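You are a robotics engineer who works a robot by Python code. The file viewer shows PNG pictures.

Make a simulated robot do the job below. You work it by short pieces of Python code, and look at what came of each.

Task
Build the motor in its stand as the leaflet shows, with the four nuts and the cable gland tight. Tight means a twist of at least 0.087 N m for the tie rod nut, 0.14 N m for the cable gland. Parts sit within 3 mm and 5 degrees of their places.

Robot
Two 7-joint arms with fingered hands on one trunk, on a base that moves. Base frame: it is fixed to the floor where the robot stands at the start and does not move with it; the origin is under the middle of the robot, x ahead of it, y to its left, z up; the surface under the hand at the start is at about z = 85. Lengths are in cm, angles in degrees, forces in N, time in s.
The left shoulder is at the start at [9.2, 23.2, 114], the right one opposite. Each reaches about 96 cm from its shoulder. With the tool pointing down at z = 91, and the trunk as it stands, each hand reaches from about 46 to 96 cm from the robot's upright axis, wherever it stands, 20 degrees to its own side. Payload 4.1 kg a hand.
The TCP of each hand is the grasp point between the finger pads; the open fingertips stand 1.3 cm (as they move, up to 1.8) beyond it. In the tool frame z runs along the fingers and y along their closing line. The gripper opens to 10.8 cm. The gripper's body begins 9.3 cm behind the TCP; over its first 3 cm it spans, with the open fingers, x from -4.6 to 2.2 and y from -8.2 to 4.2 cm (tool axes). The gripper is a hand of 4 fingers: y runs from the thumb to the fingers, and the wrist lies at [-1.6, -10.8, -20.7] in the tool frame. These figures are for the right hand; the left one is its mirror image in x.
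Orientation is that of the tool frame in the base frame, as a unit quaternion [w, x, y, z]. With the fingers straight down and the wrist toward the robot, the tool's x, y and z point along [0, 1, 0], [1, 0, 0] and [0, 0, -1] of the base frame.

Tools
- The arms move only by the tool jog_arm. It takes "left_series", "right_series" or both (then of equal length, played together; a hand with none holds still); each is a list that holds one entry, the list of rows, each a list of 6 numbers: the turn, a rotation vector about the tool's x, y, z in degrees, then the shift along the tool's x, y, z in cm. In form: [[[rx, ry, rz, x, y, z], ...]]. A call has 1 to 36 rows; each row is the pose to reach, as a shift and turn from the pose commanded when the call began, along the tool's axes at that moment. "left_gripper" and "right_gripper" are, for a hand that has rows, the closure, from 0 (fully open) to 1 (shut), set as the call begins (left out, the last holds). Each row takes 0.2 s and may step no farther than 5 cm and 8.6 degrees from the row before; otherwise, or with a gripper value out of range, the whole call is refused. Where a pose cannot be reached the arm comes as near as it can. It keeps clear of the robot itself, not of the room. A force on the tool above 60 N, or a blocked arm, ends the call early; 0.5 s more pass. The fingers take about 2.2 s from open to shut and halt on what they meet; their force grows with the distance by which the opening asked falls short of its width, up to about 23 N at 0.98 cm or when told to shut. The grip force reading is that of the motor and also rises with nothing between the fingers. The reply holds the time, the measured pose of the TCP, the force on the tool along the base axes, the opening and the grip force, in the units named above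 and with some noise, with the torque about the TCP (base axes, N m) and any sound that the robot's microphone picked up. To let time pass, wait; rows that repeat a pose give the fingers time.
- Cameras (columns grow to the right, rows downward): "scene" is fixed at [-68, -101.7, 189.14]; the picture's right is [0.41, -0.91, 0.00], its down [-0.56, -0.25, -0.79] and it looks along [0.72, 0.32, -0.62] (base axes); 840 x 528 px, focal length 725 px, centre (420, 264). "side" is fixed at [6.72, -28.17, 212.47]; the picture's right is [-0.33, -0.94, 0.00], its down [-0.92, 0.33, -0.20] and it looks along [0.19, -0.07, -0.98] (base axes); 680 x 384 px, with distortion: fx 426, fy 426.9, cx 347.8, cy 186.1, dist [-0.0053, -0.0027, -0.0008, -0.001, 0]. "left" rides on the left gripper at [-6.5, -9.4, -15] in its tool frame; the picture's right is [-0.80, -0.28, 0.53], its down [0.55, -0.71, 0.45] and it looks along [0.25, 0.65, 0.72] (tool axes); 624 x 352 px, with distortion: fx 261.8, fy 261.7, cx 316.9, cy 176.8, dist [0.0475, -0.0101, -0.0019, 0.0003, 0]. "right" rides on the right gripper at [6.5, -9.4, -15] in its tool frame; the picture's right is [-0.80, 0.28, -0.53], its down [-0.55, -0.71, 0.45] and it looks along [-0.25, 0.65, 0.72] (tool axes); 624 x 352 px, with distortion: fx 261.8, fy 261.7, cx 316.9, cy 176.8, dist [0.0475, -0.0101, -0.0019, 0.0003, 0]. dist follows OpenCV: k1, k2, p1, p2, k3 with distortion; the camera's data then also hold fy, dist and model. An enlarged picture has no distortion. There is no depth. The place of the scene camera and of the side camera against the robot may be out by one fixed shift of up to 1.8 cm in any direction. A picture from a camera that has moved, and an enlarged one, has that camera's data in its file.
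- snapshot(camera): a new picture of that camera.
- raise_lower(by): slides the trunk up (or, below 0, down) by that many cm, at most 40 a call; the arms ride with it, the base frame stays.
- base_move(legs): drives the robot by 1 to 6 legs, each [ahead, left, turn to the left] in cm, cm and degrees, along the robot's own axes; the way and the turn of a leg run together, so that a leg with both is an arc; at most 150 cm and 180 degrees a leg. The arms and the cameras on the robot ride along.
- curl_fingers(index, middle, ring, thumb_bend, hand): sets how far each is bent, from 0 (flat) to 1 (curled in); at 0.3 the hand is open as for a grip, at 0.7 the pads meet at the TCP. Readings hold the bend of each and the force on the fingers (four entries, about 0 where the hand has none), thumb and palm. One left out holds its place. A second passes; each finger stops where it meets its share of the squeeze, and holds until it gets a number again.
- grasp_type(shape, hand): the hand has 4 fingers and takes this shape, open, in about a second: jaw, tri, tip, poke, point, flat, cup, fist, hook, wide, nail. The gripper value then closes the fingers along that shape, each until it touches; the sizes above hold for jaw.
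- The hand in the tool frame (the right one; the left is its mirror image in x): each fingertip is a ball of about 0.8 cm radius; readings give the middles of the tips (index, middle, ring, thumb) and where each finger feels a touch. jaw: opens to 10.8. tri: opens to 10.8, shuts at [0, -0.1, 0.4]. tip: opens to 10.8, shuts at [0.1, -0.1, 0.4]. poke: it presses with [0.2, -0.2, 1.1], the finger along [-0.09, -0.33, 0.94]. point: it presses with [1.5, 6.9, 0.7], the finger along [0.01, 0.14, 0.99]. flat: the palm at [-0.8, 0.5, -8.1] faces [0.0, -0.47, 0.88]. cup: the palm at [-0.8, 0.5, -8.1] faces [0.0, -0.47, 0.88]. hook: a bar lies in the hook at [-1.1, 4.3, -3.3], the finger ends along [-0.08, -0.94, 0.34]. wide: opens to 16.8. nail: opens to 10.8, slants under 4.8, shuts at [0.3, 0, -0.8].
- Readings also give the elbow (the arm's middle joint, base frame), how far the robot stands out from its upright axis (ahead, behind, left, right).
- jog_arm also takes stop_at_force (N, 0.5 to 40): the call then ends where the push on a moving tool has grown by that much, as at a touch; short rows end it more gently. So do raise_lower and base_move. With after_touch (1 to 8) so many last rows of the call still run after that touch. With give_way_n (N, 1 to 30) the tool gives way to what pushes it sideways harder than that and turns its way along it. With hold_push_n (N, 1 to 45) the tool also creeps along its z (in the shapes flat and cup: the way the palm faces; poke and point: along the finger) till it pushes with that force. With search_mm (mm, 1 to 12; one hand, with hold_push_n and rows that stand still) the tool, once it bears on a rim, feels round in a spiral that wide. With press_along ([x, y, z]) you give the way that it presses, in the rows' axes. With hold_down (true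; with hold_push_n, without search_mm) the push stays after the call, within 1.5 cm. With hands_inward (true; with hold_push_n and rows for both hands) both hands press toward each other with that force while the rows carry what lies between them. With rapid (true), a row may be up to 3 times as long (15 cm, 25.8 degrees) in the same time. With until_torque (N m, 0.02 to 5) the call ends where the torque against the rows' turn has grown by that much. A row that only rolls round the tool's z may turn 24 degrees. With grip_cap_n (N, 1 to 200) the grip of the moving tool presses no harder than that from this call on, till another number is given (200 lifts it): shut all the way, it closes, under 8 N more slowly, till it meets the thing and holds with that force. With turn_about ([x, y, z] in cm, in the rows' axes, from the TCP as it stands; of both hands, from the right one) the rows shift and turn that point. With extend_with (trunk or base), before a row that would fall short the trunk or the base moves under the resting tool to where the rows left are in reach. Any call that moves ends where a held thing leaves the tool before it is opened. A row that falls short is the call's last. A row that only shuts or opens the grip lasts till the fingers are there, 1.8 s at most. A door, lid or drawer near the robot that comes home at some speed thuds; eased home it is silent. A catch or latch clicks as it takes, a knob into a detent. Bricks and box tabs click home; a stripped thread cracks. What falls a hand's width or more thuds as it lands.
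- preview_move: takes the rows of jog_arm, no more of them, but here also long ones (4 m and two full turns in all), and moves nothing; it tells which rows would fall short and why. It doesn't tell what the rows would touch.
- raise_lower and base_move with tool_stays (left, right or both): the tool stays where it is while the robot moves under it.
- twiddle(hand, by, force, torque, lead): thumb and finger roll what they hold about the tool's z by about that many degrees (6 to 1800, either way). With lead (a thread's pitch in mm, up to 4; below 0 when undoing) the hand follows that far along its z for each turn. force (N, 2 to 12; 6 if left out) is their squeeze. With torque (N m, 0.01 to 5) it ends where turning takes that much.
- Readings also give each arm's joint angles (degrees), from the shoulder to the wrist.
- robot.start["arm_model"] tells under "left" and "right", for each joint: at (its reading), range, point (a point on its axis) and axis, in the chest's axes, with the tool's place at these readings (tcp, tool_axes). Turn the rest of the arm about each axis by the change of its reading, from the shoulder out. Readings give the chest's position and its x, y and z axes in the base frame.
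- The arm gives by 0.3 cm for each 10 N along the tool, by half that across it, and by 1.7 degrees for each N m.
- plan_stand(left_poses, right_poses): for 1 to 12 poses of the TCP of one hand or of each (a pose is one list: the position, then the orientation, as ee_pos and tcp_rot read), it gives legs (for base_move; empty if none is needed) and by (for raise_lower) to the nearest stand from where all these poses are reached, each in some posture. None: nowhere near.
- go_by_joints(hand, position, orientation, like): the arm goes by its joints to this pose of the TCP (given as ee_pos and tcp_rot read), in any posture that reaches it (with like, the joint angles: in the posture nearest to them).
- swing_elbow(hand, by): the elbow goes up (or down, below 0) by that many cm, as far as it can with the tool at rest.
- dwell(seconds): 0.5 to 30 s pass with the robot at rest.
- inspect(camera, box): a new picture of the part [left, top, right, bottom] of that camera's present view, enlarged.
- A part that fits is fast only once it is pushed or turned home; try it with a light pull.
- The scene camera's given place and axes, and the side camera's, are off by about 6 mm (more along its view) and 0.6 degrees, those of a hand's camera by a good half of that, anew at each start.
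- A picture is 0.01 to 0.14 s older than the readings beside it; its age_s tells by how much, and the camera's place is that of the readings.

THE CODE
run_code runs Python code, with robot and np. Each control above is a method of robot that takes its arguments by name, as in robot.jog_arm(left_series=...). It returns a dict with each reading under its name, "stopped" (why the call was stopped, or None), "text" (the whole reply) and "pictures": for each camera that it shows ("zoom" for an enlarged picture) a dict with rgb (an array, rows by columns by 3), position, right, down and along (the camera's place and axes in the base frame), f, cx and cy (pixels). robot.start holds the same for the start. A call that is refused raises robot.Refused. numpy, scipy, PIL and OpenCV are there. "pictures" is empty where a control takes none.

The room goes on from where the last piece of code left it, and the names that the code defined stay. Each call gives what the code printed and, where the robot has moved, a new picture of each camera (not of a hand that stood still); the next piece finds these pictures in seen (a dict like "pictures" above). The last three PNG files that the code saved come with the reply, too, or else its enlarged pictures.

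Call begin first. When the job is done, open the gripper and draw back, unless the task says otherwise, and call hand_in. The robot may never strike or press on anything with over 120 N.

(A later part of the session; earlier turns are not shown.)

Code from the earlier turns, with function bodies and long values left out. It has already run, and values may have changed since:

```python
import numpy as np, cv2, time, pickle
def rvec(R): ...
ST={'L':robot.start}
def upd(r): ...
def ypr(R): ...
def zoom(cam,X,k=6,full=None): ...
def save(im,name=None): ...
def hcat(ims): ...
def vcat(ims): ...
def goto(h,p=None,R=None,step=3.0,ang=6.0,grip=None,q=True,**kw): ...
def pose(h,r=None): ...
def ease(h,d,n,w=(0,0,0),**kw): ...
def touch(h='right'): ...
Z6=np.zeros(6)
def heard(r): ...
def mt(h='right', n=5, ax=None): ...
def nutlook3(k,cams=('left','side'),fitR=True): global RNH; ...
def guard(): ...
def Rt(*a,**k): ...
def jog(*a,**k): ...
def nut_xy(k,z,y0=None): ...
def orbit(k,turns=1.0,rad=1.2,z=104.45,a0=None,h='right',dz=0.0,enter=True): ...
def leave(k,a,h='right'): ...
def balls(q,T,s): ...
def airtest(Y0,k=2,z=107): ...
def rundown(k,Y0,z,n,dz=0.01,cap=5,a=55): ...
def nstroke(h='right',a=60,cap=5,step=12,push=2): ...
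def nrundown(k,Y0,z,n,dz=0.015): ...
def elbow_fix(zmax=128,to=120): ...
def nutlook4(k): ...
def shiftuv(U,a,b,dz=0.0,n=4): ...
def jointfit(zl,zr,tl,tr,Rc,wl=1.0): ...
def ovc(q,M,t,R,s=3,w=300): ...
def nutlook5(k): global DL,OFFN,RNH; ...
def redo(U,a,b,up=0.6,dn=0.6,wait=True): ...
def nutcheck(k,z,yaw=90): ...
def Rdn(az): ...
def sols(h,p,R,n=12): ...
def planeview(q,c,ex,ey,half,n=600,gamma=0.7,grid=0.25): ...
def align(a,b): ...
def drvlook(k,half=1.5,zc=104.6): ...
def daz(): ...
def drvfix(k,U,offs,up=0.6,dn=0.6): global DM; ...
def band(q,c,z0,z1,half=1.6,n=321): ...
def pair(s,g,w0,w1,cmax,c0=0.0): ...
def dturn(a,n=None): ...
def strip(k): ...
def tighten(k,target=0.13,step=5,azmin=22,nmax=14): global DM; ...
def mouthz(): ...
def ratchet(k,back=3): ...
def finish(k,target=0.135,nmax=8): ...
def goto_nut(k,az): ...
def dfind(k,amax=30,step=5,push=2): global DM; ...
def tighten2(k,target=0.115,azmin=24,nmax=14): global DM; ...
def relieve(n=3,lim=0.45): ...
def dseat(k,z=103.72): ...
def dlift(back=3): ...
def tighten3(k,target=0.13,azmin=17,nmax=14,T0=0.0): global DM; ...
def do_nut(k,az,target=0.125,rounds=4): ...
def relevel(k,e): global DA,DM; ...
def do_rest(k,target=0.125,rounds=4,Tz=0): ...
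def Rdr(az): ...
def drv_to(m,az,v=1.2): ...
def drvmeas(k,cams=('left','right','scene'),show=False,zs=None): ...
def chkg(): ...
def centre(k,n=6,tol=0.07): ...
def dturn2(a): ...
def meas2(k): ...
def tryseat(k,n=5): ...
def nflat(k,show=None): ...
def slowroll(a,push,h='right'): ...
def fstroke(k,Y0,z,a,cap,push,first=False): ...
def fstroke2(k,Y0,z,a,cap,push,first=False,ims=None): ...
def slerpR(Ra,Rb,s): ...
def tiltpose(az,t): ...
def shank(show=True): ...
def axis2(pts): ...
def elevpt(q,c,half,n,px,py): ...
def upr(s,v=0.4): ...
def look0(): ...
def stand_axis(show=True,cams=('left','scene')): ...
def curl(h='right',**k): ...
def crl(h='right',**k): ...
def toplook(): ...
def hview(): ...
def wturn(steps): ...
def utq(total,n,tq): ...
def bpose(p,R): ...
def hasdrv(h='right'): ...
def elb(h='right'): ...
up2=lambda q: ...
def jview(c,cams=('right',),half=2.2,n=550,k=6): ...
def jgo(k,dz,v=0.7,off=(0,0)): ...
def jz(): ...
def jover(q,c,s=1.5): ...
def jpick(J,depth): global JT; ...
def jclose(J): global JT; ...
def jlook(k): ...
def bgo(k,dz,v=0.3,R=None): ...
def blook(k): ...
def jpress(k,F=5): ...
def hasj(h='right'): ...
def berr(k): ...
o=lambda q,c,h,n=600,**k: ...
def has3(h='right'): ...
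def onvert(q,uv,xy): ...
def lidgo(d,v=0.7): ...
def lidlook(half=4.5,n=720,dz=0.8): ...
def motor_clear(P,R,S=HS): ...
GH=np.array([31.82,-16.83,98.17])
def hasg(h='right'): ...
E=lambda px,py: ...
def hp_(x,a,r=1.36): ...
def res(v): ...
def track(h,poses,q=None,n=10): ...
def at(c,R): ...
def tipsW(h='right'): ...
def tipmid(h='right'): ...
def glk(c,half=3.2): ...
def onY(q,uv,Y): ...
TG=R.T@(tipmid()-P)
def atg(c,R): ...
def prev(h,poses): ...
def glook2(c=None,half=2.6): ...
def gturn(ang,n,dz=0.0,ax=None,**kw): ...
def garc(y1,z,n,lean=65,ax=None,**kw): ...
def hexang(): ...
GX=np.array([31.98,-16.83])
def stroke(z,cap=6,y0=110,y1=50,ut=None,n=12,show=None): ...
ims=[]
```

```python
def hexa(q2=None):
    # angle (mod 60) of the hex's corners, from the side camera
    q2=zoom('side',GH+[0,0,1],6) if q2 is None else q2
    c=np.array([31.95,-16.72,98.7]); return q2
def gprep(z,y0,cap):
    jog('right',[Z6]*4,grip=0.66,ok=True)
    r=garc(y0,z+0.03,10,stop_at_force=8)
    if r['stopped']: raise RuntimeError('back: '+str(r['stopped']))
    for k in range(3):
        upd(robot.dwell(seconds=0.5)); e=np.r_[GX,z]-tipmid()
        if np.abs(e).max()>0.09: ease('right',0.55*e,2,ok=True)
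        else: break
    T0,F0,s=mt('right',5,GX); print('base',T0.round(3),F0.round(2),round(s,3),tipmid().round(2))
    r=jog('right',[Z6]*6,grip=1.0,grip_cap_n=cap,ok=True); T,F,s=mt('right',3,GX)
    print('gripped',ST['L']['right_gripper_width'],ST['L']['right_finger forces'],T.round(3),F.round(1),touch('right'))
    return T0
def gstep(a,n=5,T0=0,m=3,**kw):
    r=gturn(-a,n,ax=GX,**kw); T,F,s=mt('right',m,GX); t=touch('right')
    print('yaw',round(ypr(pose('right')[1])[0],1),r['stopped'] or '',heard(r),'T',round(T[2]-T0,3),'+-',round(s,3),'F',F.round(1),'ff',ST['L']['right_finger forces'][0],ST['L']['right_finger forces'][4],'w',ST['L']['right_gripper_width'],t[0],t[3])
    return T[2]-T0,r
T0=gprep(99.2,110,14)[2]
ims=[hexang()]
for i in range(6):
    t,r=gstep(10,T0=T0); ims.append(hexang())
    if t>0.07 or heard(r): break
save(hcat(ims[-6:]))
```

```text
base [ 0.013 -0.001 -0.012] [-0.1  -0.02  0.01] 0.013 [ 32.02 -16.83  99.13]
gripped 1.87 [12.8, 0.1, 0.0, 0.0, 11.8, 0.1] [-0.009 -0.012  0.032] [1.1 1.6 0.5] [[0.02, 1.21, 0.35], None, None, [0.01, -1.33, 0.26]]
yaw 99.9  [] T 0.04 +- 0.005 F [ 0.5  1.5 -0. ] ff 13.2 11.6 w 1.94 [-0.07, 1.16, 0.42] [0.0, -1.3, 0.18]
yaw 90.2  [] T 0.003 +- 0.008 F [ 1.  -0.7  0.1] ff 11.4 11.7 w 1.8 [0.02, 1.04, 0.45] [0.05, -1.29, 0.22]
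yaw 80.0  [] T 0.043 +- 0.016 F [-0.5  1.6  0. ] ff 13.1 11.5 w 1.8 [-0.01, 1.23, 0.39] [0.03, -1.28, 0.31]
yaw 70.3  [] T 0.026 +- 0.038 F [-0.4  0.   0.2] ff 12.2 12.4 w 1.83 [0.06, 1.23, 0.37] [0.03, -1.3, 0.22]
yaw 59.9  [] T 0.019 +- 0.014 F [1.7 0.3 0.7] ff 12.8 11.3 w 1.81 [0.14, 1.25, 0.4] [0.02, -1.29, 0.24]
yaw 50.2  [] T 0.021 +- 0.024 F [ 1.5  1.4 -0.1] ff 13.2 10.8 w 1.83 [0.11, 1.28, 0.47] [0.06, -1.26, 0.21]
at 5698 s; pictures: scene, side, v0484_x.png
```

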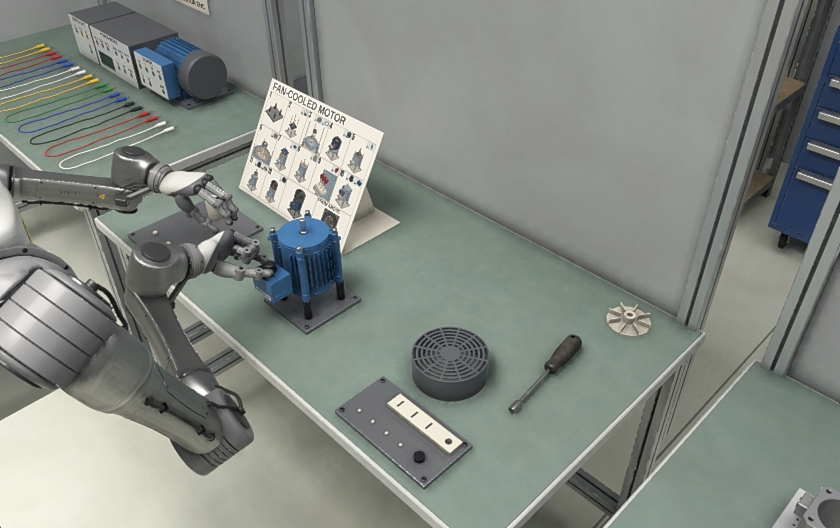

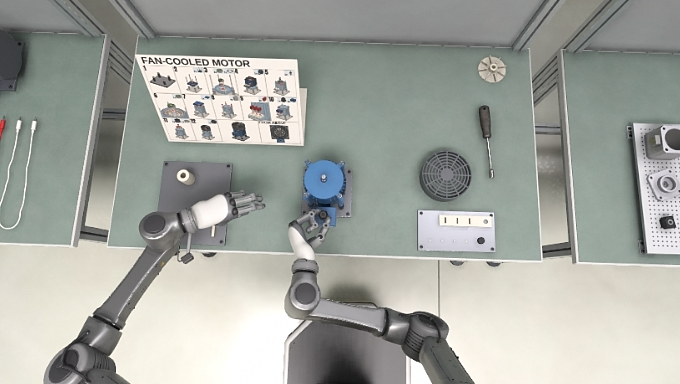

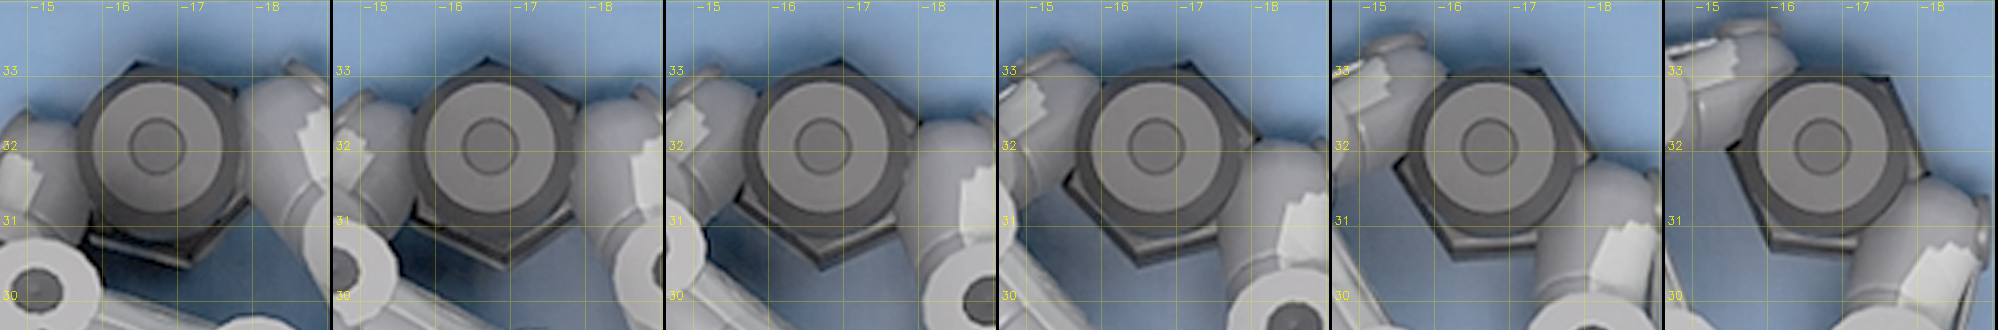

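```python
T0=0.5*T0+0.5*gprep(99.2,110,14)[2]
ims=[hexang()]
for i in range(6):
    t,r=gstep(10,T0=T0); ims.append(hexang())
    if t>0.07 or heard(r): break
save(hcat(ims[-6:]))
```

```text
base [ 0.014 -0.014 -0.004] [-0.01  0.01  0.11] 0.025 [ 31.95 -16.8   99.21]
gripped 2.2 [11.9, 0.0, 0.0, 0.1, 12.3, 0.0] [ 0.016 -0.003  0.014] [ 0.8 -0.1  0.5] [[-0.02, 1.22, 0.41], None, None, [-0.01, -1.26, 0.21]]
yaw 100.3  [] T 0.026 +- 0.018 F [ 0.4 -0.3  0.3] ff 11.9 12.5 w 2.24 [-0.03, 1.16, 0.39] [0.06, -1.29, 0.15]
yaw 90.1  [] T 0.046 +- 0.013 F [-0.4 -0.3  0.1] ff 12.1 12.1 w 2.25 [0.11, 1.25, 0.39] [0.04, -1.28, 0.2]
yaw 80.3  [] T 0.04 +- 0.01 F [-0.   0.5  0.2] ff 12.8 12.1 w 2.25 [-0.02, 1.18, 0.48] [-0.02, -1.31, 0.11]
yaw 70.4  [] T 0.021 +- 0.013 F [ 1.5 -1.   0.1] ff 11.5 12.4 w 2.26 [-0.06, 1.09, 0.33] [0.0, -1.34, 0.24]
yaw 60.2  [] T 0.024 +- 0.005 F [ 1.5 -1.   0.1] ff 11.8 12.0 w 2.25 [0.0, 1.21, 0.34] [0.0, -1.34, 0.21]
yaw 50.2  [] T 0.099 +- 0.01 F [0.9 0.9 0.1] ff 13.3 11.7 w 2.25 [-0.03, 1.12, 0.39] [-0.08, -1.36, 0.17]
at 5730 s; pictures: scene, right, side, v0485_x.png
```

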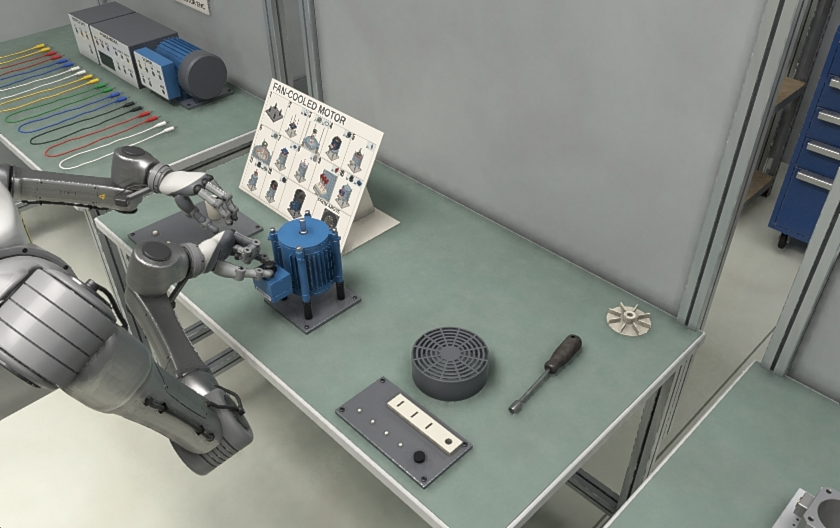

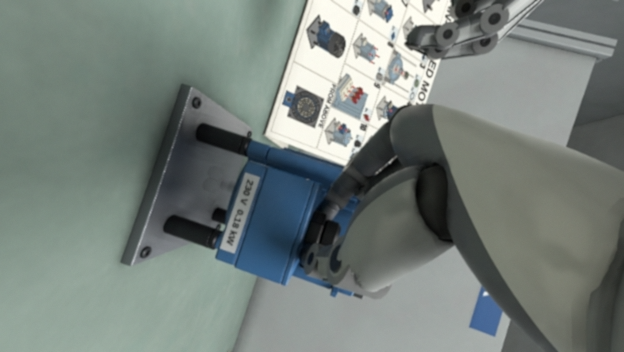

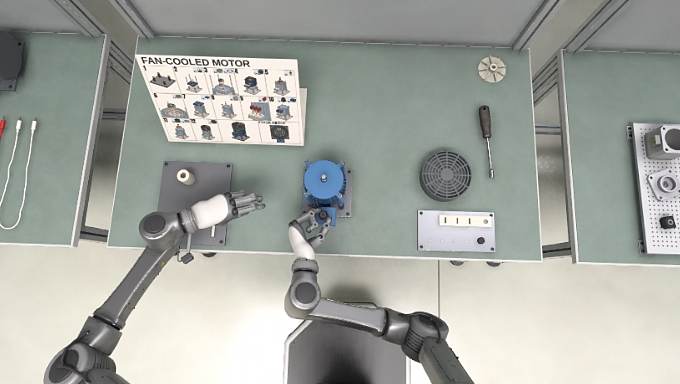

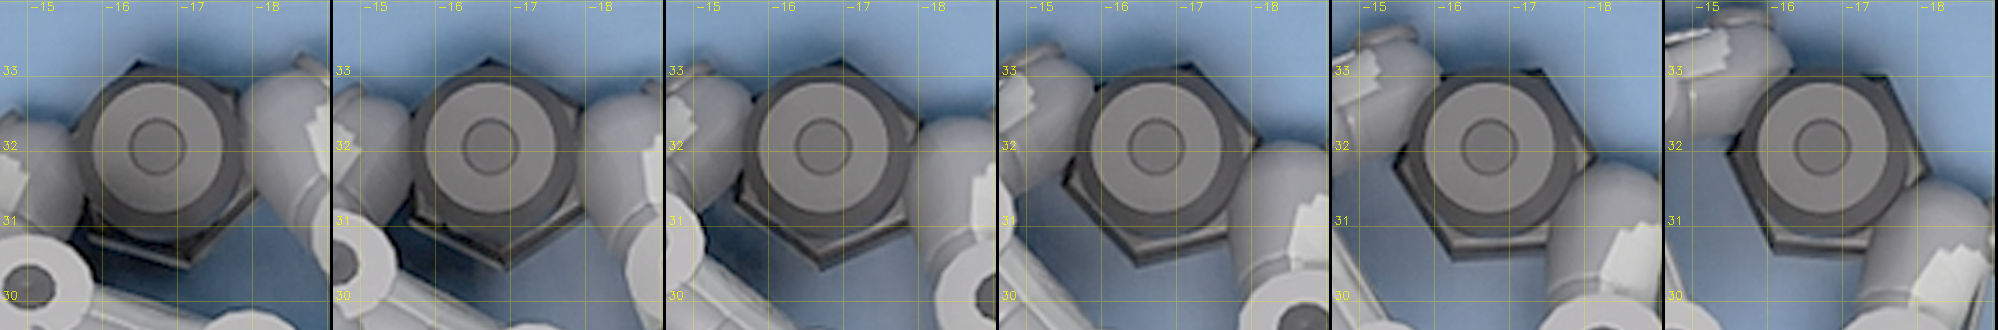

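```python
from scipy.ndimage import gaussian_filter, map_coordinates
def hexfit():
    q2=zoom('side',GH+[0,0,1],6); c=np.array([31.95,-16.72,99.25]); im=o(q2,c,2.0,400,gamma=0.6)
    return im
T0=0.5*T0+0.5*gprep(99.2,112,20)[2]; print(T0)
ims=[hexfit()]
for i in range(8):
    t,r=gstep(3,4,T0=T0,m=4); ims.append(hexfit())
    if t>0.17 or heard(r): break
save(hcat(ims[-5:]))
```

```text
base [ 0.003  0.003 -0.001] [-0.13  0.29 -0.1 ] 0.021 [ 32.02 -16.79  99.23]
gripped 1.68 [22.8, 0.1, 0.1, 0.0, 15.9, 0.0] [ 0.216  0.035 -0.026] [1.7 1.6 6.1] [[0.37, 1.26, 0.71], None, None, [0.05, -1.28, 0.29]]
-0.004358589258787284
yaw 109.6  [] T 0.108 +- 0.012 F [-0.3 -0.8  7. ] ff 22.7 18.8 w 1.67 [0.49, 1.2, 0.63] [0.1, -1.33, 0.31]
yaw 106.7  [] T 0.17 +- 0.017 F [1.6 1.3 7.6] ff 23.8 18.0 w 1.61 [0.52, 1.17, 0.68] [0.17, -1.35, 0.39]
yaw 103.2  [] T 0.211 +- 0.023 F [ 0.3 -0.6  8.2] ff 23.6 19.7 w 1.62 [0.49, 1.31, 0.71] [0.2, -1.38, 0.28]
at 5753 s; pictures: scene, right, side, v0486_x.png
```

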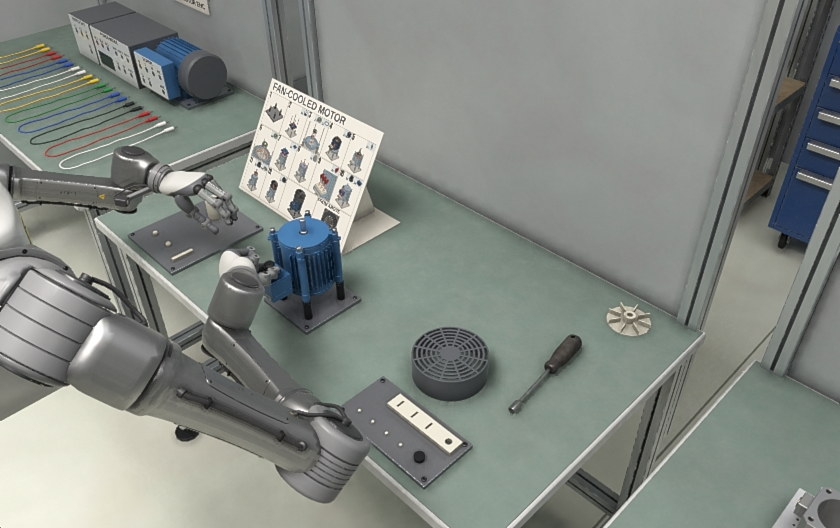

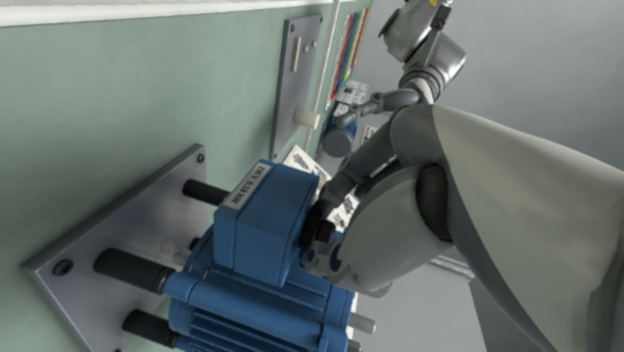

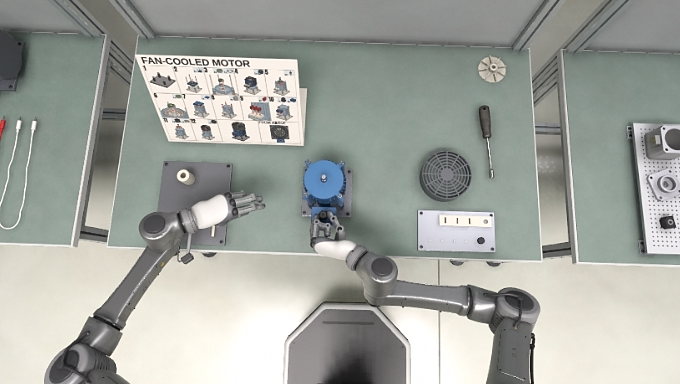

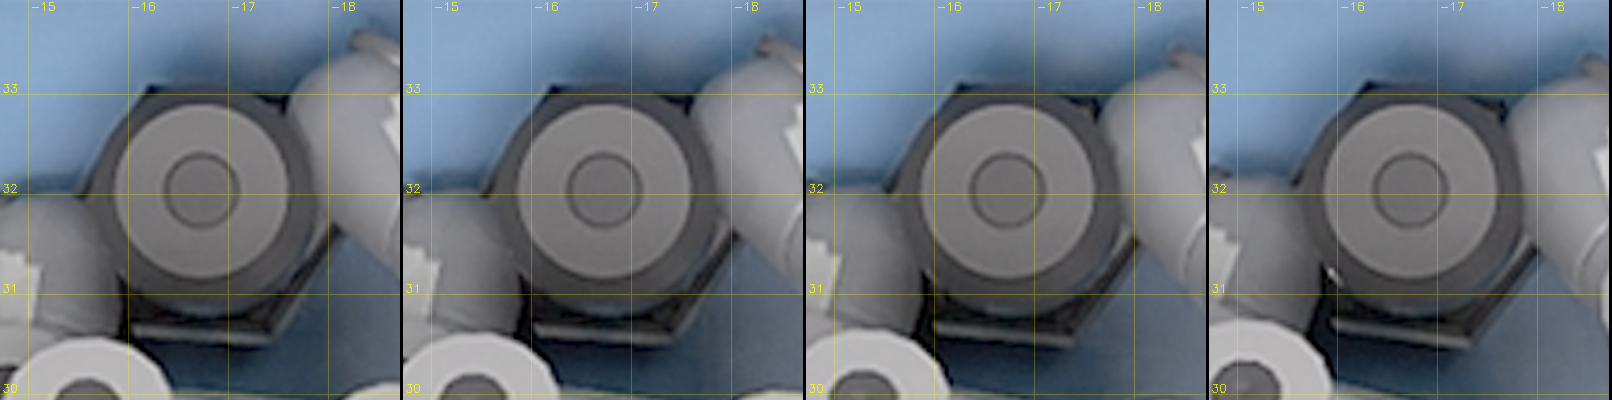

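```python
print(tipsW()[[0,3]], ST['L']['right_fingertips'])
glook2(GH+[0,0,0.8],3.0)
```

```text
[[ 31.503 -15.054  98.961]
 [ 32.32  -18.409  99.486]] [[0.45, 1.54, 0.47], [-0.9, -0.16, -6.3], [-2.7, -0.39, -7.11], [-0.05, -1.91, 0.27]]
right [ 0.67 -0.74 -0.  ] [ 17.8 -29.5  99.5]
left [-0.94 -0.35  0.  ] [ 20.1  15.1 105.4]
at 5753 s; pictures: v0487_x.png
```

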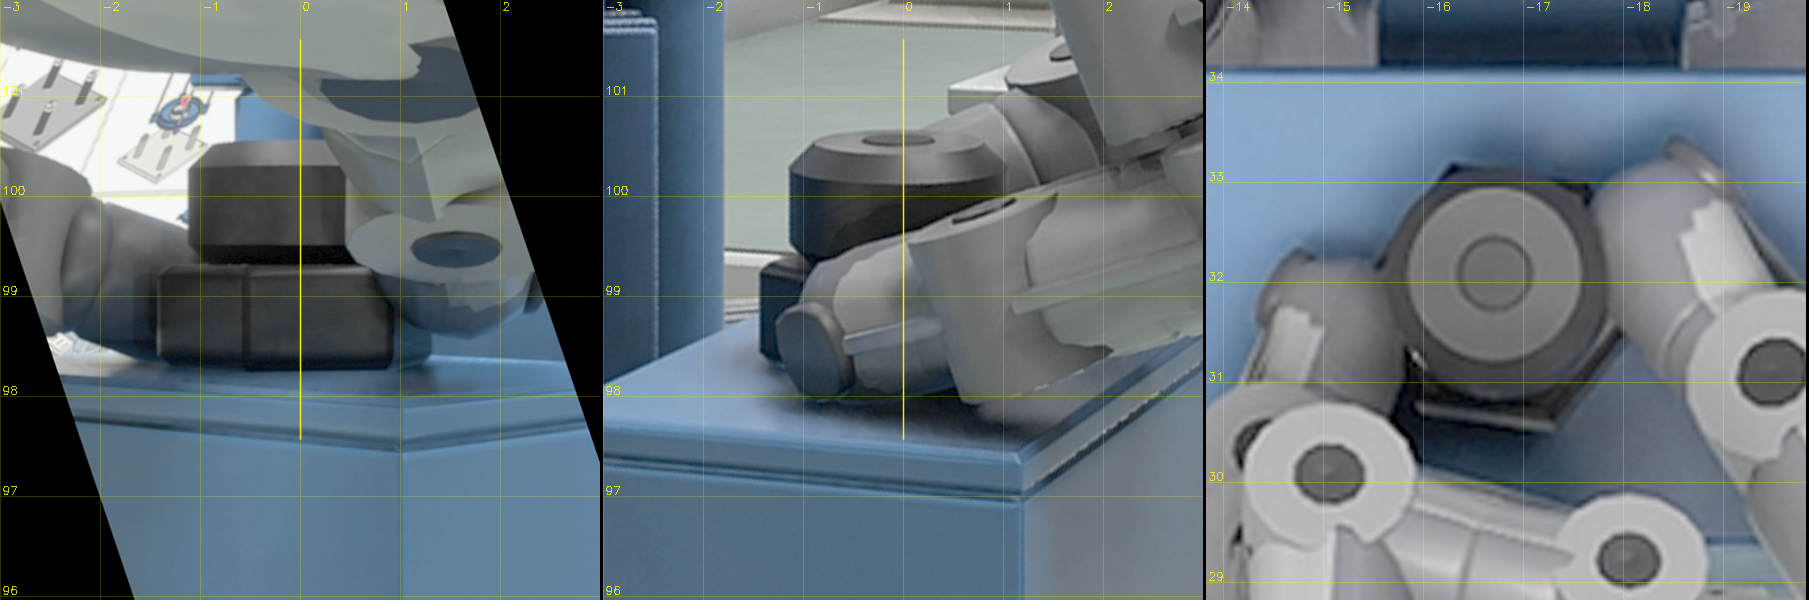

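```python
r=gturn(4,4,ax=GX)
T0=0.5*T0+0.5*gprep(99.22,104,15)[2]; print(T0, ST['L']['right_fingertips'])
ims=[hexfit()]
for i in range(8):
    t,r=gstep(2,4,T0=T0,m=4); ims.append(hexfit())
    if t>0.165 or heard(r): break
print(tipsW()[[0,3]])
save(hcat(ims[-5:]))
```

```text
base [-0.002 -0.007  0.009] [-0.16 -0.19 -0.07] 0.017 [ 31.81 -16.8   99.31]
gripped 1.54 [13.7, 0.1, 0.0, 0.0, 12.8, 0.0] [0.011 0.008 0.042] [-1.   0.2  0.1] [[0.1, 1.05, 0.4], None, None, [0.02, -1.39, 0.31]]
0.0023474892045734874 [[0.12, 1.18, 0.41], [-0.9, -0.2, -6.38], [-2.74, -0.49, -7.03], [0.0, -1.65, 0.24]]
yaw 102.4  [] T 0.103 +- 0.024 F [-1.3  1.1  0.1] ff 15.3 12.4 w 1.59 [0.12, 1.12, 0.45] [-0.06, -1.47, 0.39]
yaw 100.5  [] T 0.136 +- 0.022 F [-1.3  2.9  0.1] ff 15.7 12.5 w 1.58 [0.15, 1.19, 0.37] [-0.04, -1.41, 0.21]
yaw 98.2  [] T 0.1 +- 0.015 F [-0.7  1.1  2.6] ff 13.7 12.7 w 1.54 [0.23, 0.95, 0.35] [0.06, -1.43, 0.32]
yaw 96.6  [] T 0.119 +- 0.025 F [-3.5 -0.4  3. ] ff 14.7 14.5 w 1.45 [0.2, 1.01, 0.34] [0.1, -1.48, 0.3]
yaw 94.8  [] T 0.139 +- 0.017 F [-3.  -0.   3.2] ff 15.1 14.5 w 1.46 [0.19, 1.0, 0.46] [0.12, -1.51, 0.34]
yaw 92.6  [] T 0.152 +- 0.006 F [-0.4  1.2  5.5] ff 15.2 14.2 w 1.49 [0.21, 1.07, 0.43] [0.1, -1.55, 0.33]
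yaw 90.8  [] T 0.169 +- 0.015 F [-1.3  0.9  5.4] ff 15.2 15.1 w 1.5 [0.2, 0.97, 0.36] [0.11, -1.62, 0.29]
[[ 31.575 -15.563  99.14 ]
 [ 31.692 -18.411  99.225]]
at 5793 s; pictures: scene, right, side
```

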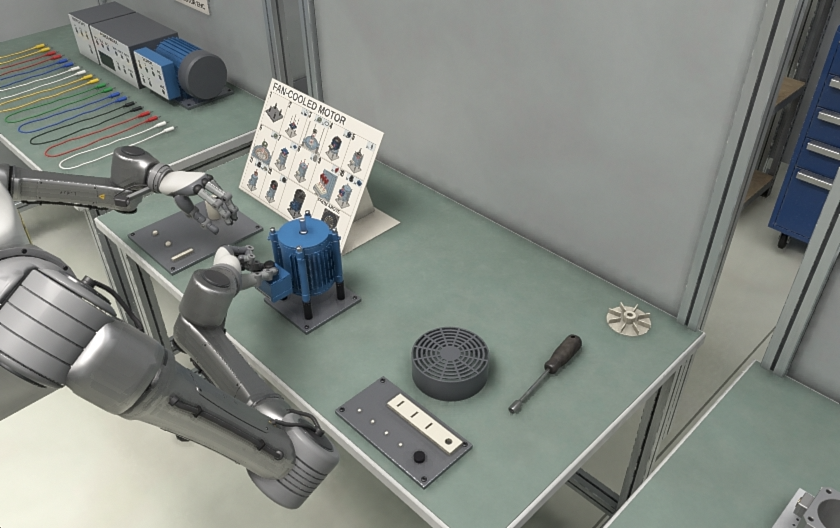

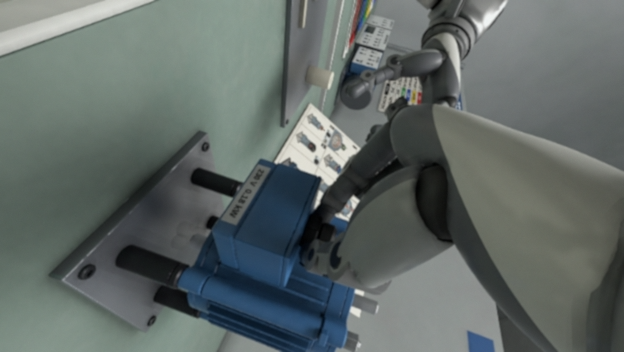

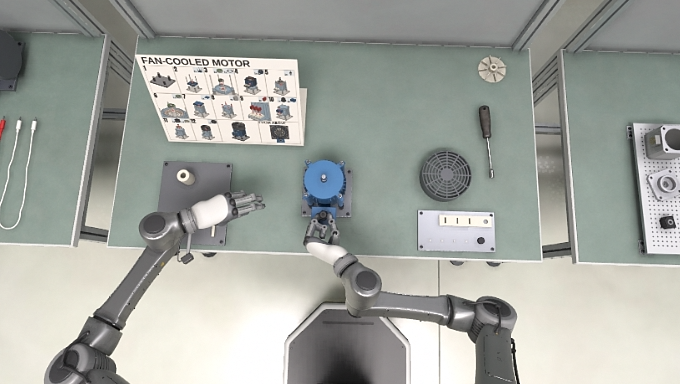

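```python
save(vcat([hcat(ims[:4]),hcat(ims[4:8])]))
glook2(GH+[0,0,0.8],2.4)
```

```text
right [ 0.49 -0.87 -0.  ] [ 15.1 -26.2  99.5]
left [-0.94 -0.35  0.  ] [ 20.1  15.1 105.4]
at 5793 s; pictures: v0489_x.png, v0490_x.png
```

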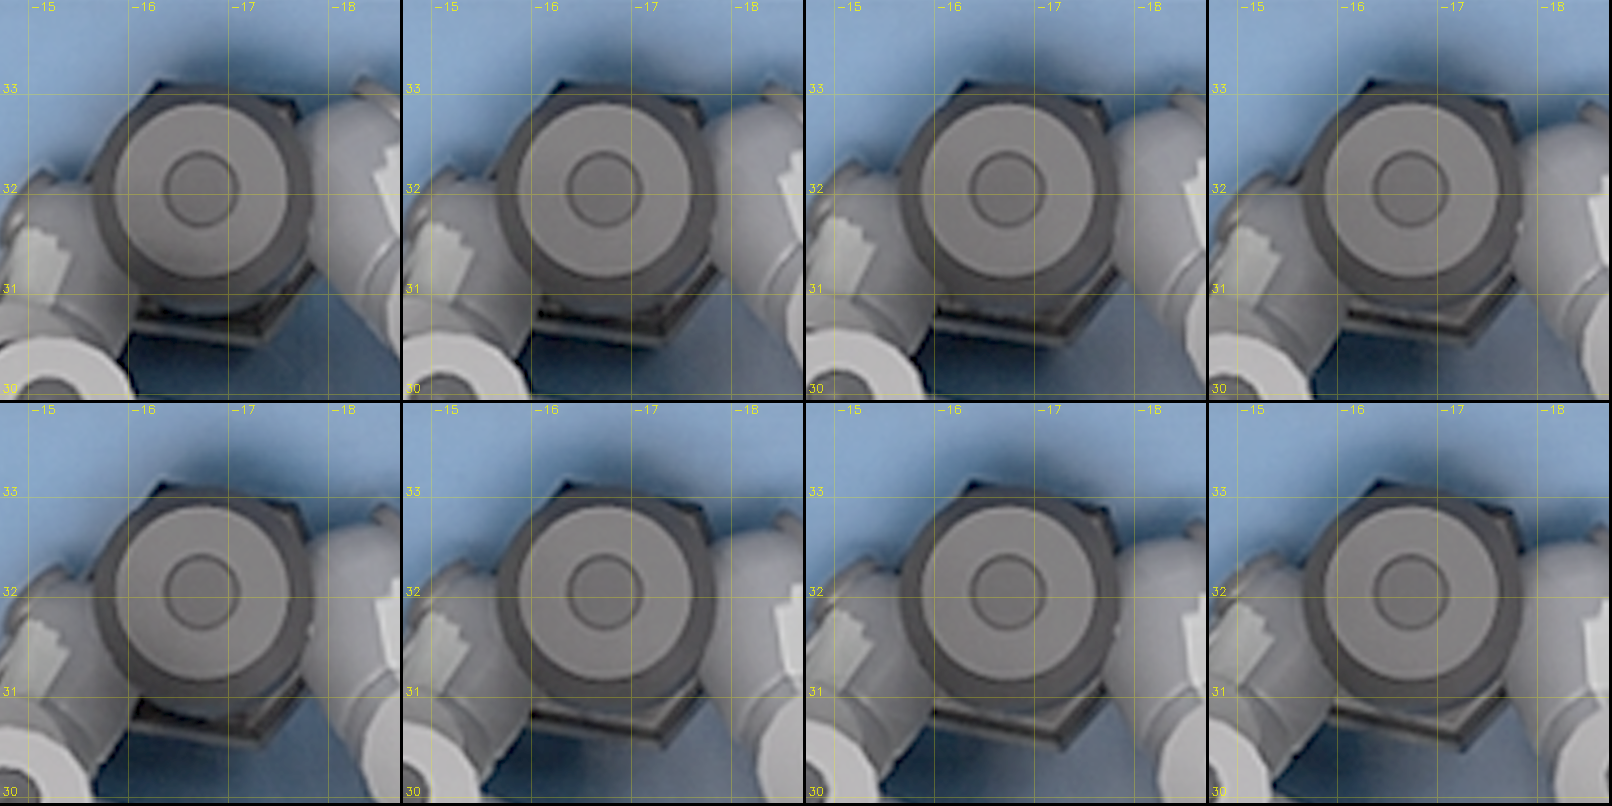

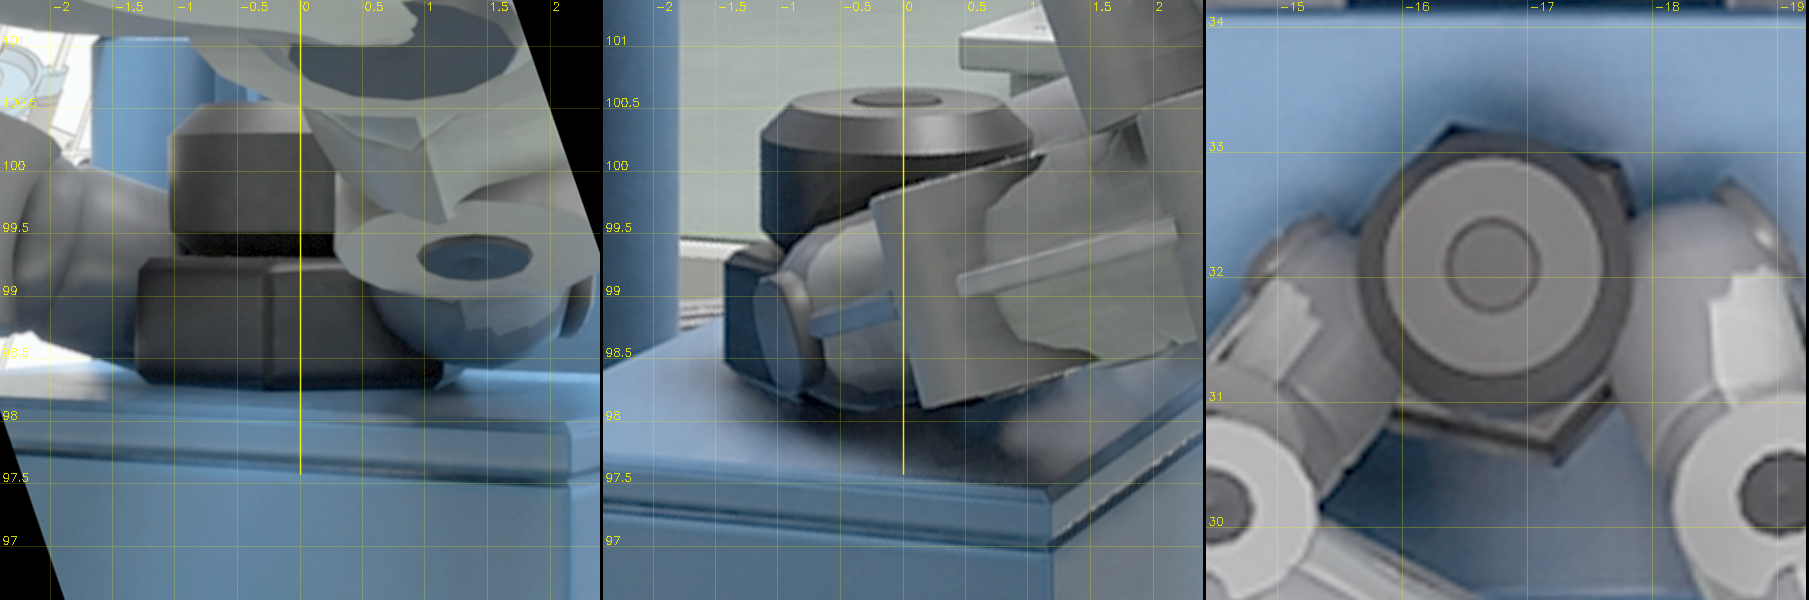

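```python
ease('right',[0,0,0.08],3,ok=True); T,F,s=mt('right',4,GX); print(T-[0,0,T0],F,tipsW()[[0,3]])
ims=[hexfit()]
for i in range(5):
    t,r=gstep(2,4,T0=T0,m=5); ims.append(hexfit())
    if t>0.19 or heard(r): break
print(tipsW()[[0,3]])
save(hcat(ims[-4:]))
```

```text
[-0.098  0.019  0.165] [-1.398  0.88   3.407] [[ 31.617 -15.518  99.14 ]
 [ 31.717 -18.367  99.222]]
yaw 88.6  [] T 0.179 +- 0.008 F [-2.7  2.2  2.5] ff 17.4 14.5 w 1.52 [0.26, 1.07, 0.38] [0.07, -1.46, 0.29]
yaw 86.6  [] T 0.187 +- 0.009 F [-0.9  1.6  5.5] ff 16.3 15.5 w 1.51 [0.25, 1.04, 0.36] [0.16, -1.68, 0.35]
yaw 84.7  [] T 0.191 +- 0.033 F [-1.7  2.   4.9] ff 16.8 15.6 w 1.52 [0.22, 1.08, 0.42] [0.08, -1.64, 0.33]
[[ 31.773 -15.41   99.226]
 [ 31.541 -18.199  99.372]]
at 5807 s; pictures: scene, right, side, v0491_x.png
```

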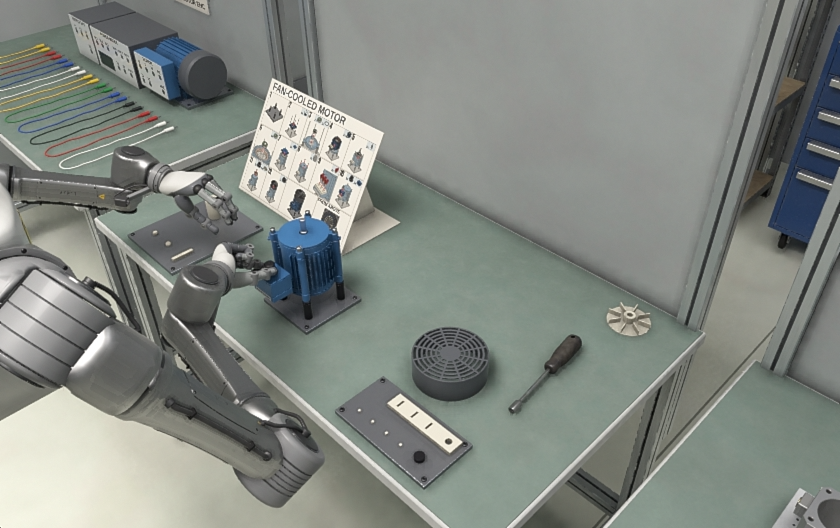

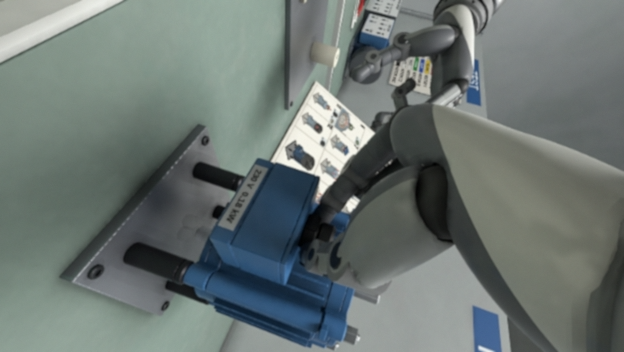

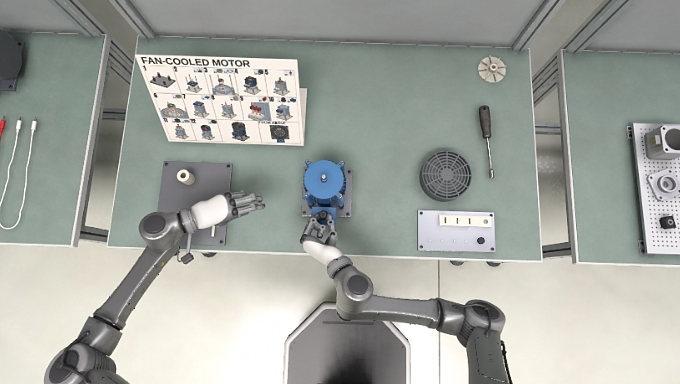

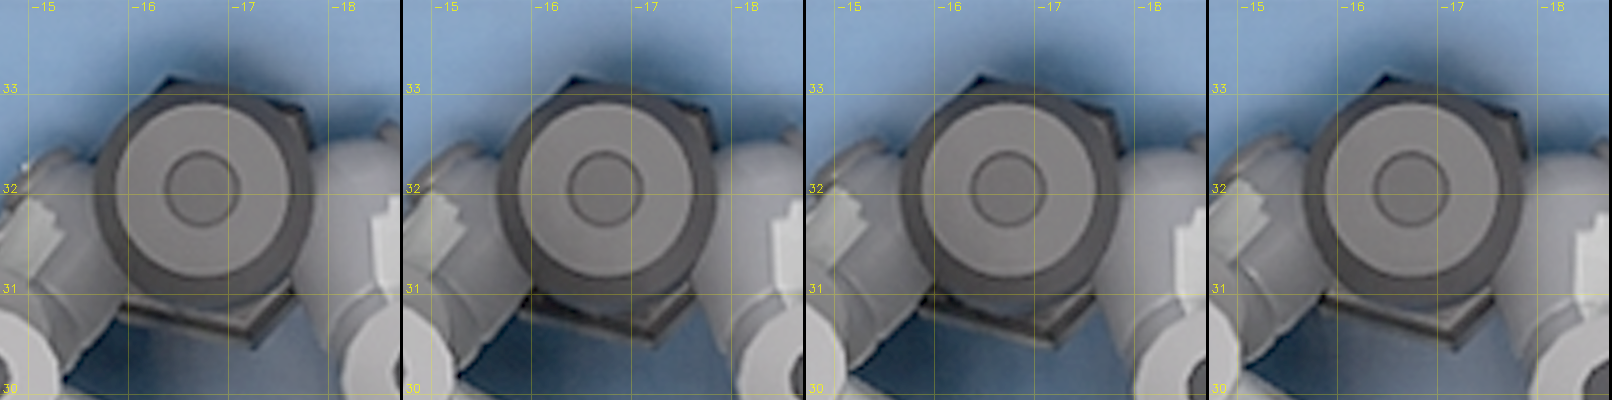

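```python
ims=[hexfit()]
t,r=gstep(2.5,5,T0=T0,m=10); ims.append(hexfit())
if t<0.195 and not heard(r):
    t,r=gstep(2.5,5,T0=T0,m=10); ims.append(hexfit())
print(tipsW()[[0,3]])
r=gturn(3,4,ax=GX); print(mt('right',2,GX))
r=jog('right',[Z6]*5,grip=0.62,ok=True); print(r['right_gripper_width'],r['right_finger forces'],heard(r))
print(mt('right',6,GX))
ims.append(hexfit())
r=ease('right',[-2,0,3],6,ok=True); r=ease('right',[-4,-3,3],6,ok=True)
ims.append(hexfit())
save(hcat(ims[-4:])); glook2(GH+[0,0,0.3],4)
```

```text
yaw 81.8  [] T 0.164 +- 0.028 F [-3.   1.4  3.8] ff 10.1 11.3 w 1.33 [0.1, 1.02, 0.38] [0.11, -1.42, 0.53]
yaw 79.2  [] T 0.06 +- 0.022 F [-3.8  0.3  6.3] ff 6.1 6.0 w 1.6 [0.24, 1.08, 0.41] [0.13, -1.56, 0.51]
[[ 31.916 -15.297  99.327]
 [ 31.39  -18.301  99.442]]
(array([-0.024,  0.04 , -0.014]), array([-2.895,  0.844,  5.79 ]), np.float64(0.0009308943097863544))
4.34 [0.0, 0.1, 0.0, 0.1, 0.0, 0.1] []
(array([-0.015,  0.008, -0.015]), array([-0.046,  0.009, -0.15 ]), np.float64(0.010076794710671941))
right [ 0.38 -0.92 -0.  ] [  8.1 -26.6 105.6]
left [-0.94 -0.35  0.  ] [ 20.1  15.1 105.4]
at 5832 s; pictures: scene, right, side, v0492_x.png, v0493_x.png
```

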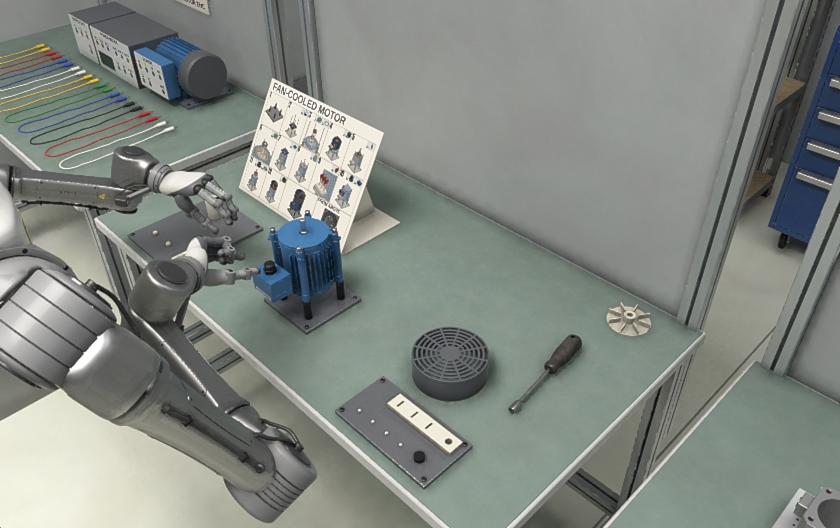

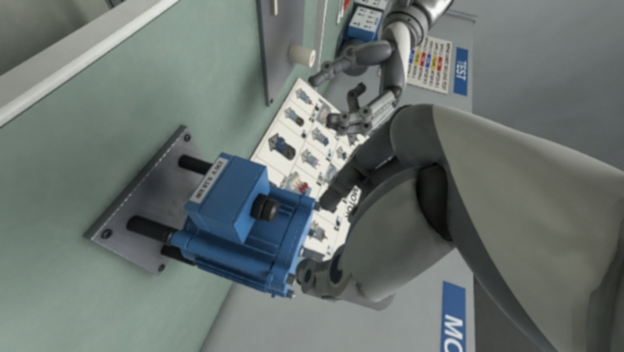

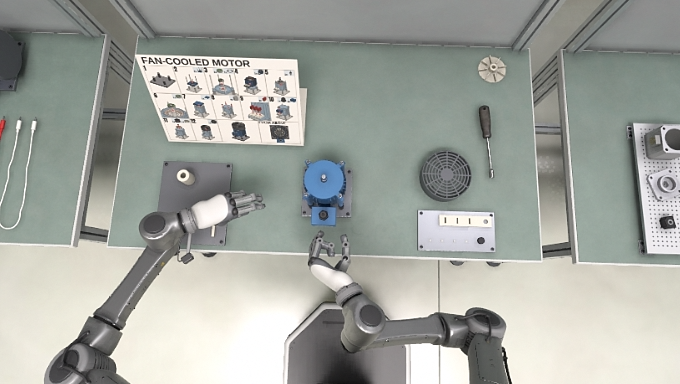

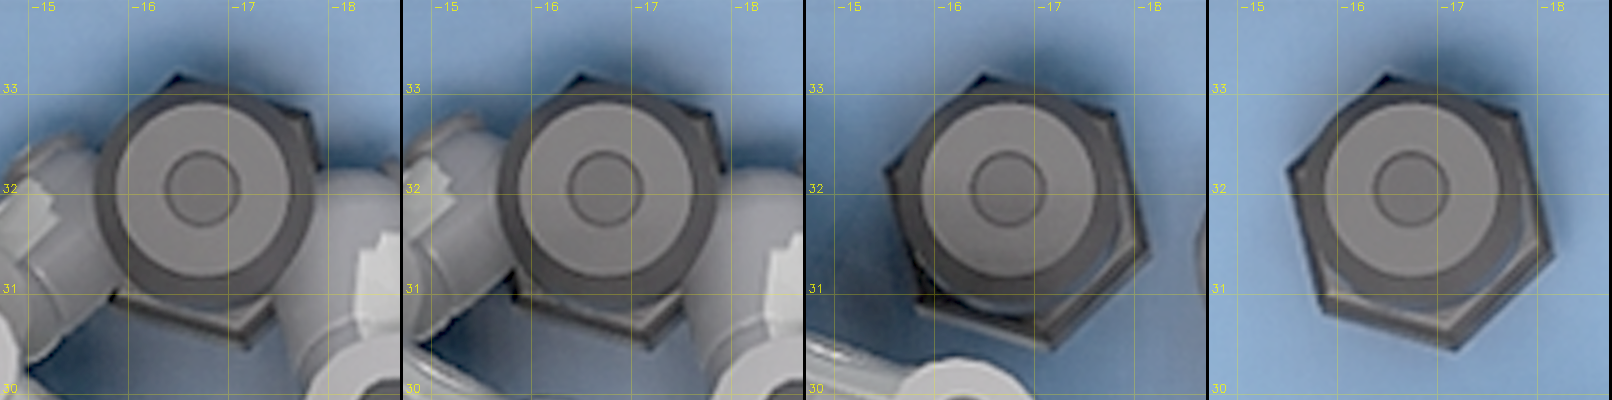

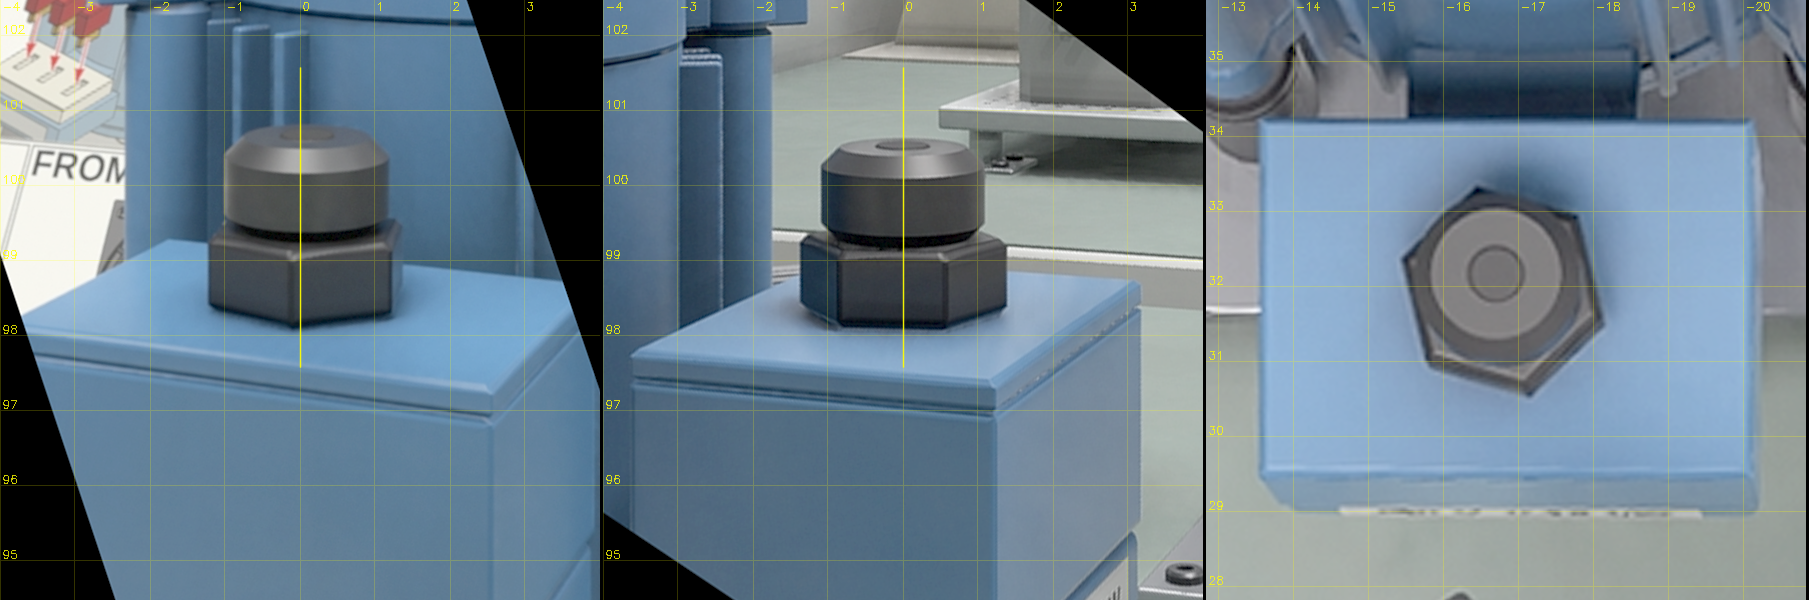

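```python
Pp,Rp=atg(np.r_[GX,102.0],Rt(96,0,-65)); goto('right',Pp,Rp,step=1.5)
Pp,Rp=atg(np.r_[GX,99.3],Rt(96,0,-65)); goto('right',Pp,Rp,step=0.7,stop_at_force=5)
GX=np.array([31.95,-16.85])
T0=gprep(99.15,96,15)[2]; print(T0, ST['L']['right_fingertips'])
ims=[hexfit()]
for i in range(7):
    t,r=gstep(2,4,T0=T0*0.5,m=4); ims.append(hexfit())
    if t>0.195 or heard(r) or ST['L']['right_finger forces'][0]<10: break
print(tipsW()[[0,3]])
ims+= [ims[-1]]*(8-len(ims))
save(vcat([hcat(ims[:4]),hcat(ims[4:8])]))
```

```text
R p [ 31.97 -16.55  99.24] ypr [ 95.9  -0.  -65. ] F [-0.5 -0.3  0.4] T [-0.02 -0.02 -0.01] w 4.34 g 0.0 stop: None
    
base [-0.013 -0.001 -0.012] [-0.06 -0.07 -0.1 ] 0.019 [ 31.93 -16.82  99.17]
gripped 1.19 [16.6, 0.0, 0.1, 0.1, 15.2, 0.0] [-0.011  0.021  0.069] [-4.5  0.2  0.1] [[0.05, 0.99, 0.41], None, None, [-0.02, -1.38, 0.35]]
-0.011679479466251929 [[0.15, 1.18, 0.42], [-0.82, -0.23, -6.31], [-2.71, -0.4, -7.15], [-0.09, -1.73, 0.28]]
yaw 94.8  [] T 0.105 +- 0.029 F [-2.   2.3  0.7] ff 17.5 14.7 w 1.18 [0.05, 0.99, 0.47] [-0.03, -1.39, 0.31]
yaw 92.4  [] T 0.025 +- 0.116 F [-0.7 -0.1  1.2] ff 14.8 15.4 w 1.11 [0.14, 1.03, 0.39] [0.03, -1.43, 0.27]
yaw 90.7  [] T 0.128 +- 0.024 F [1.6 1.3 5.2] ff 16.2 16.2 w 1.12 [0.34, 0.99, 0.35] [0.06, -1.48, 0.17]
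yaw 89.0  [] T 0.204 +- 0.02 F [0.2 2.6 4.9] ff 16.9 15.4 w 1.0 [0.32, 0.94, 0.49] [0.12, -1.49, 0.38]
[[ 31.728 -15.619  98.955]
 [ 31.845 -18.361  99.34 ]]
at 5861 s; pictures: scene, right, side, v0494_x.png
```

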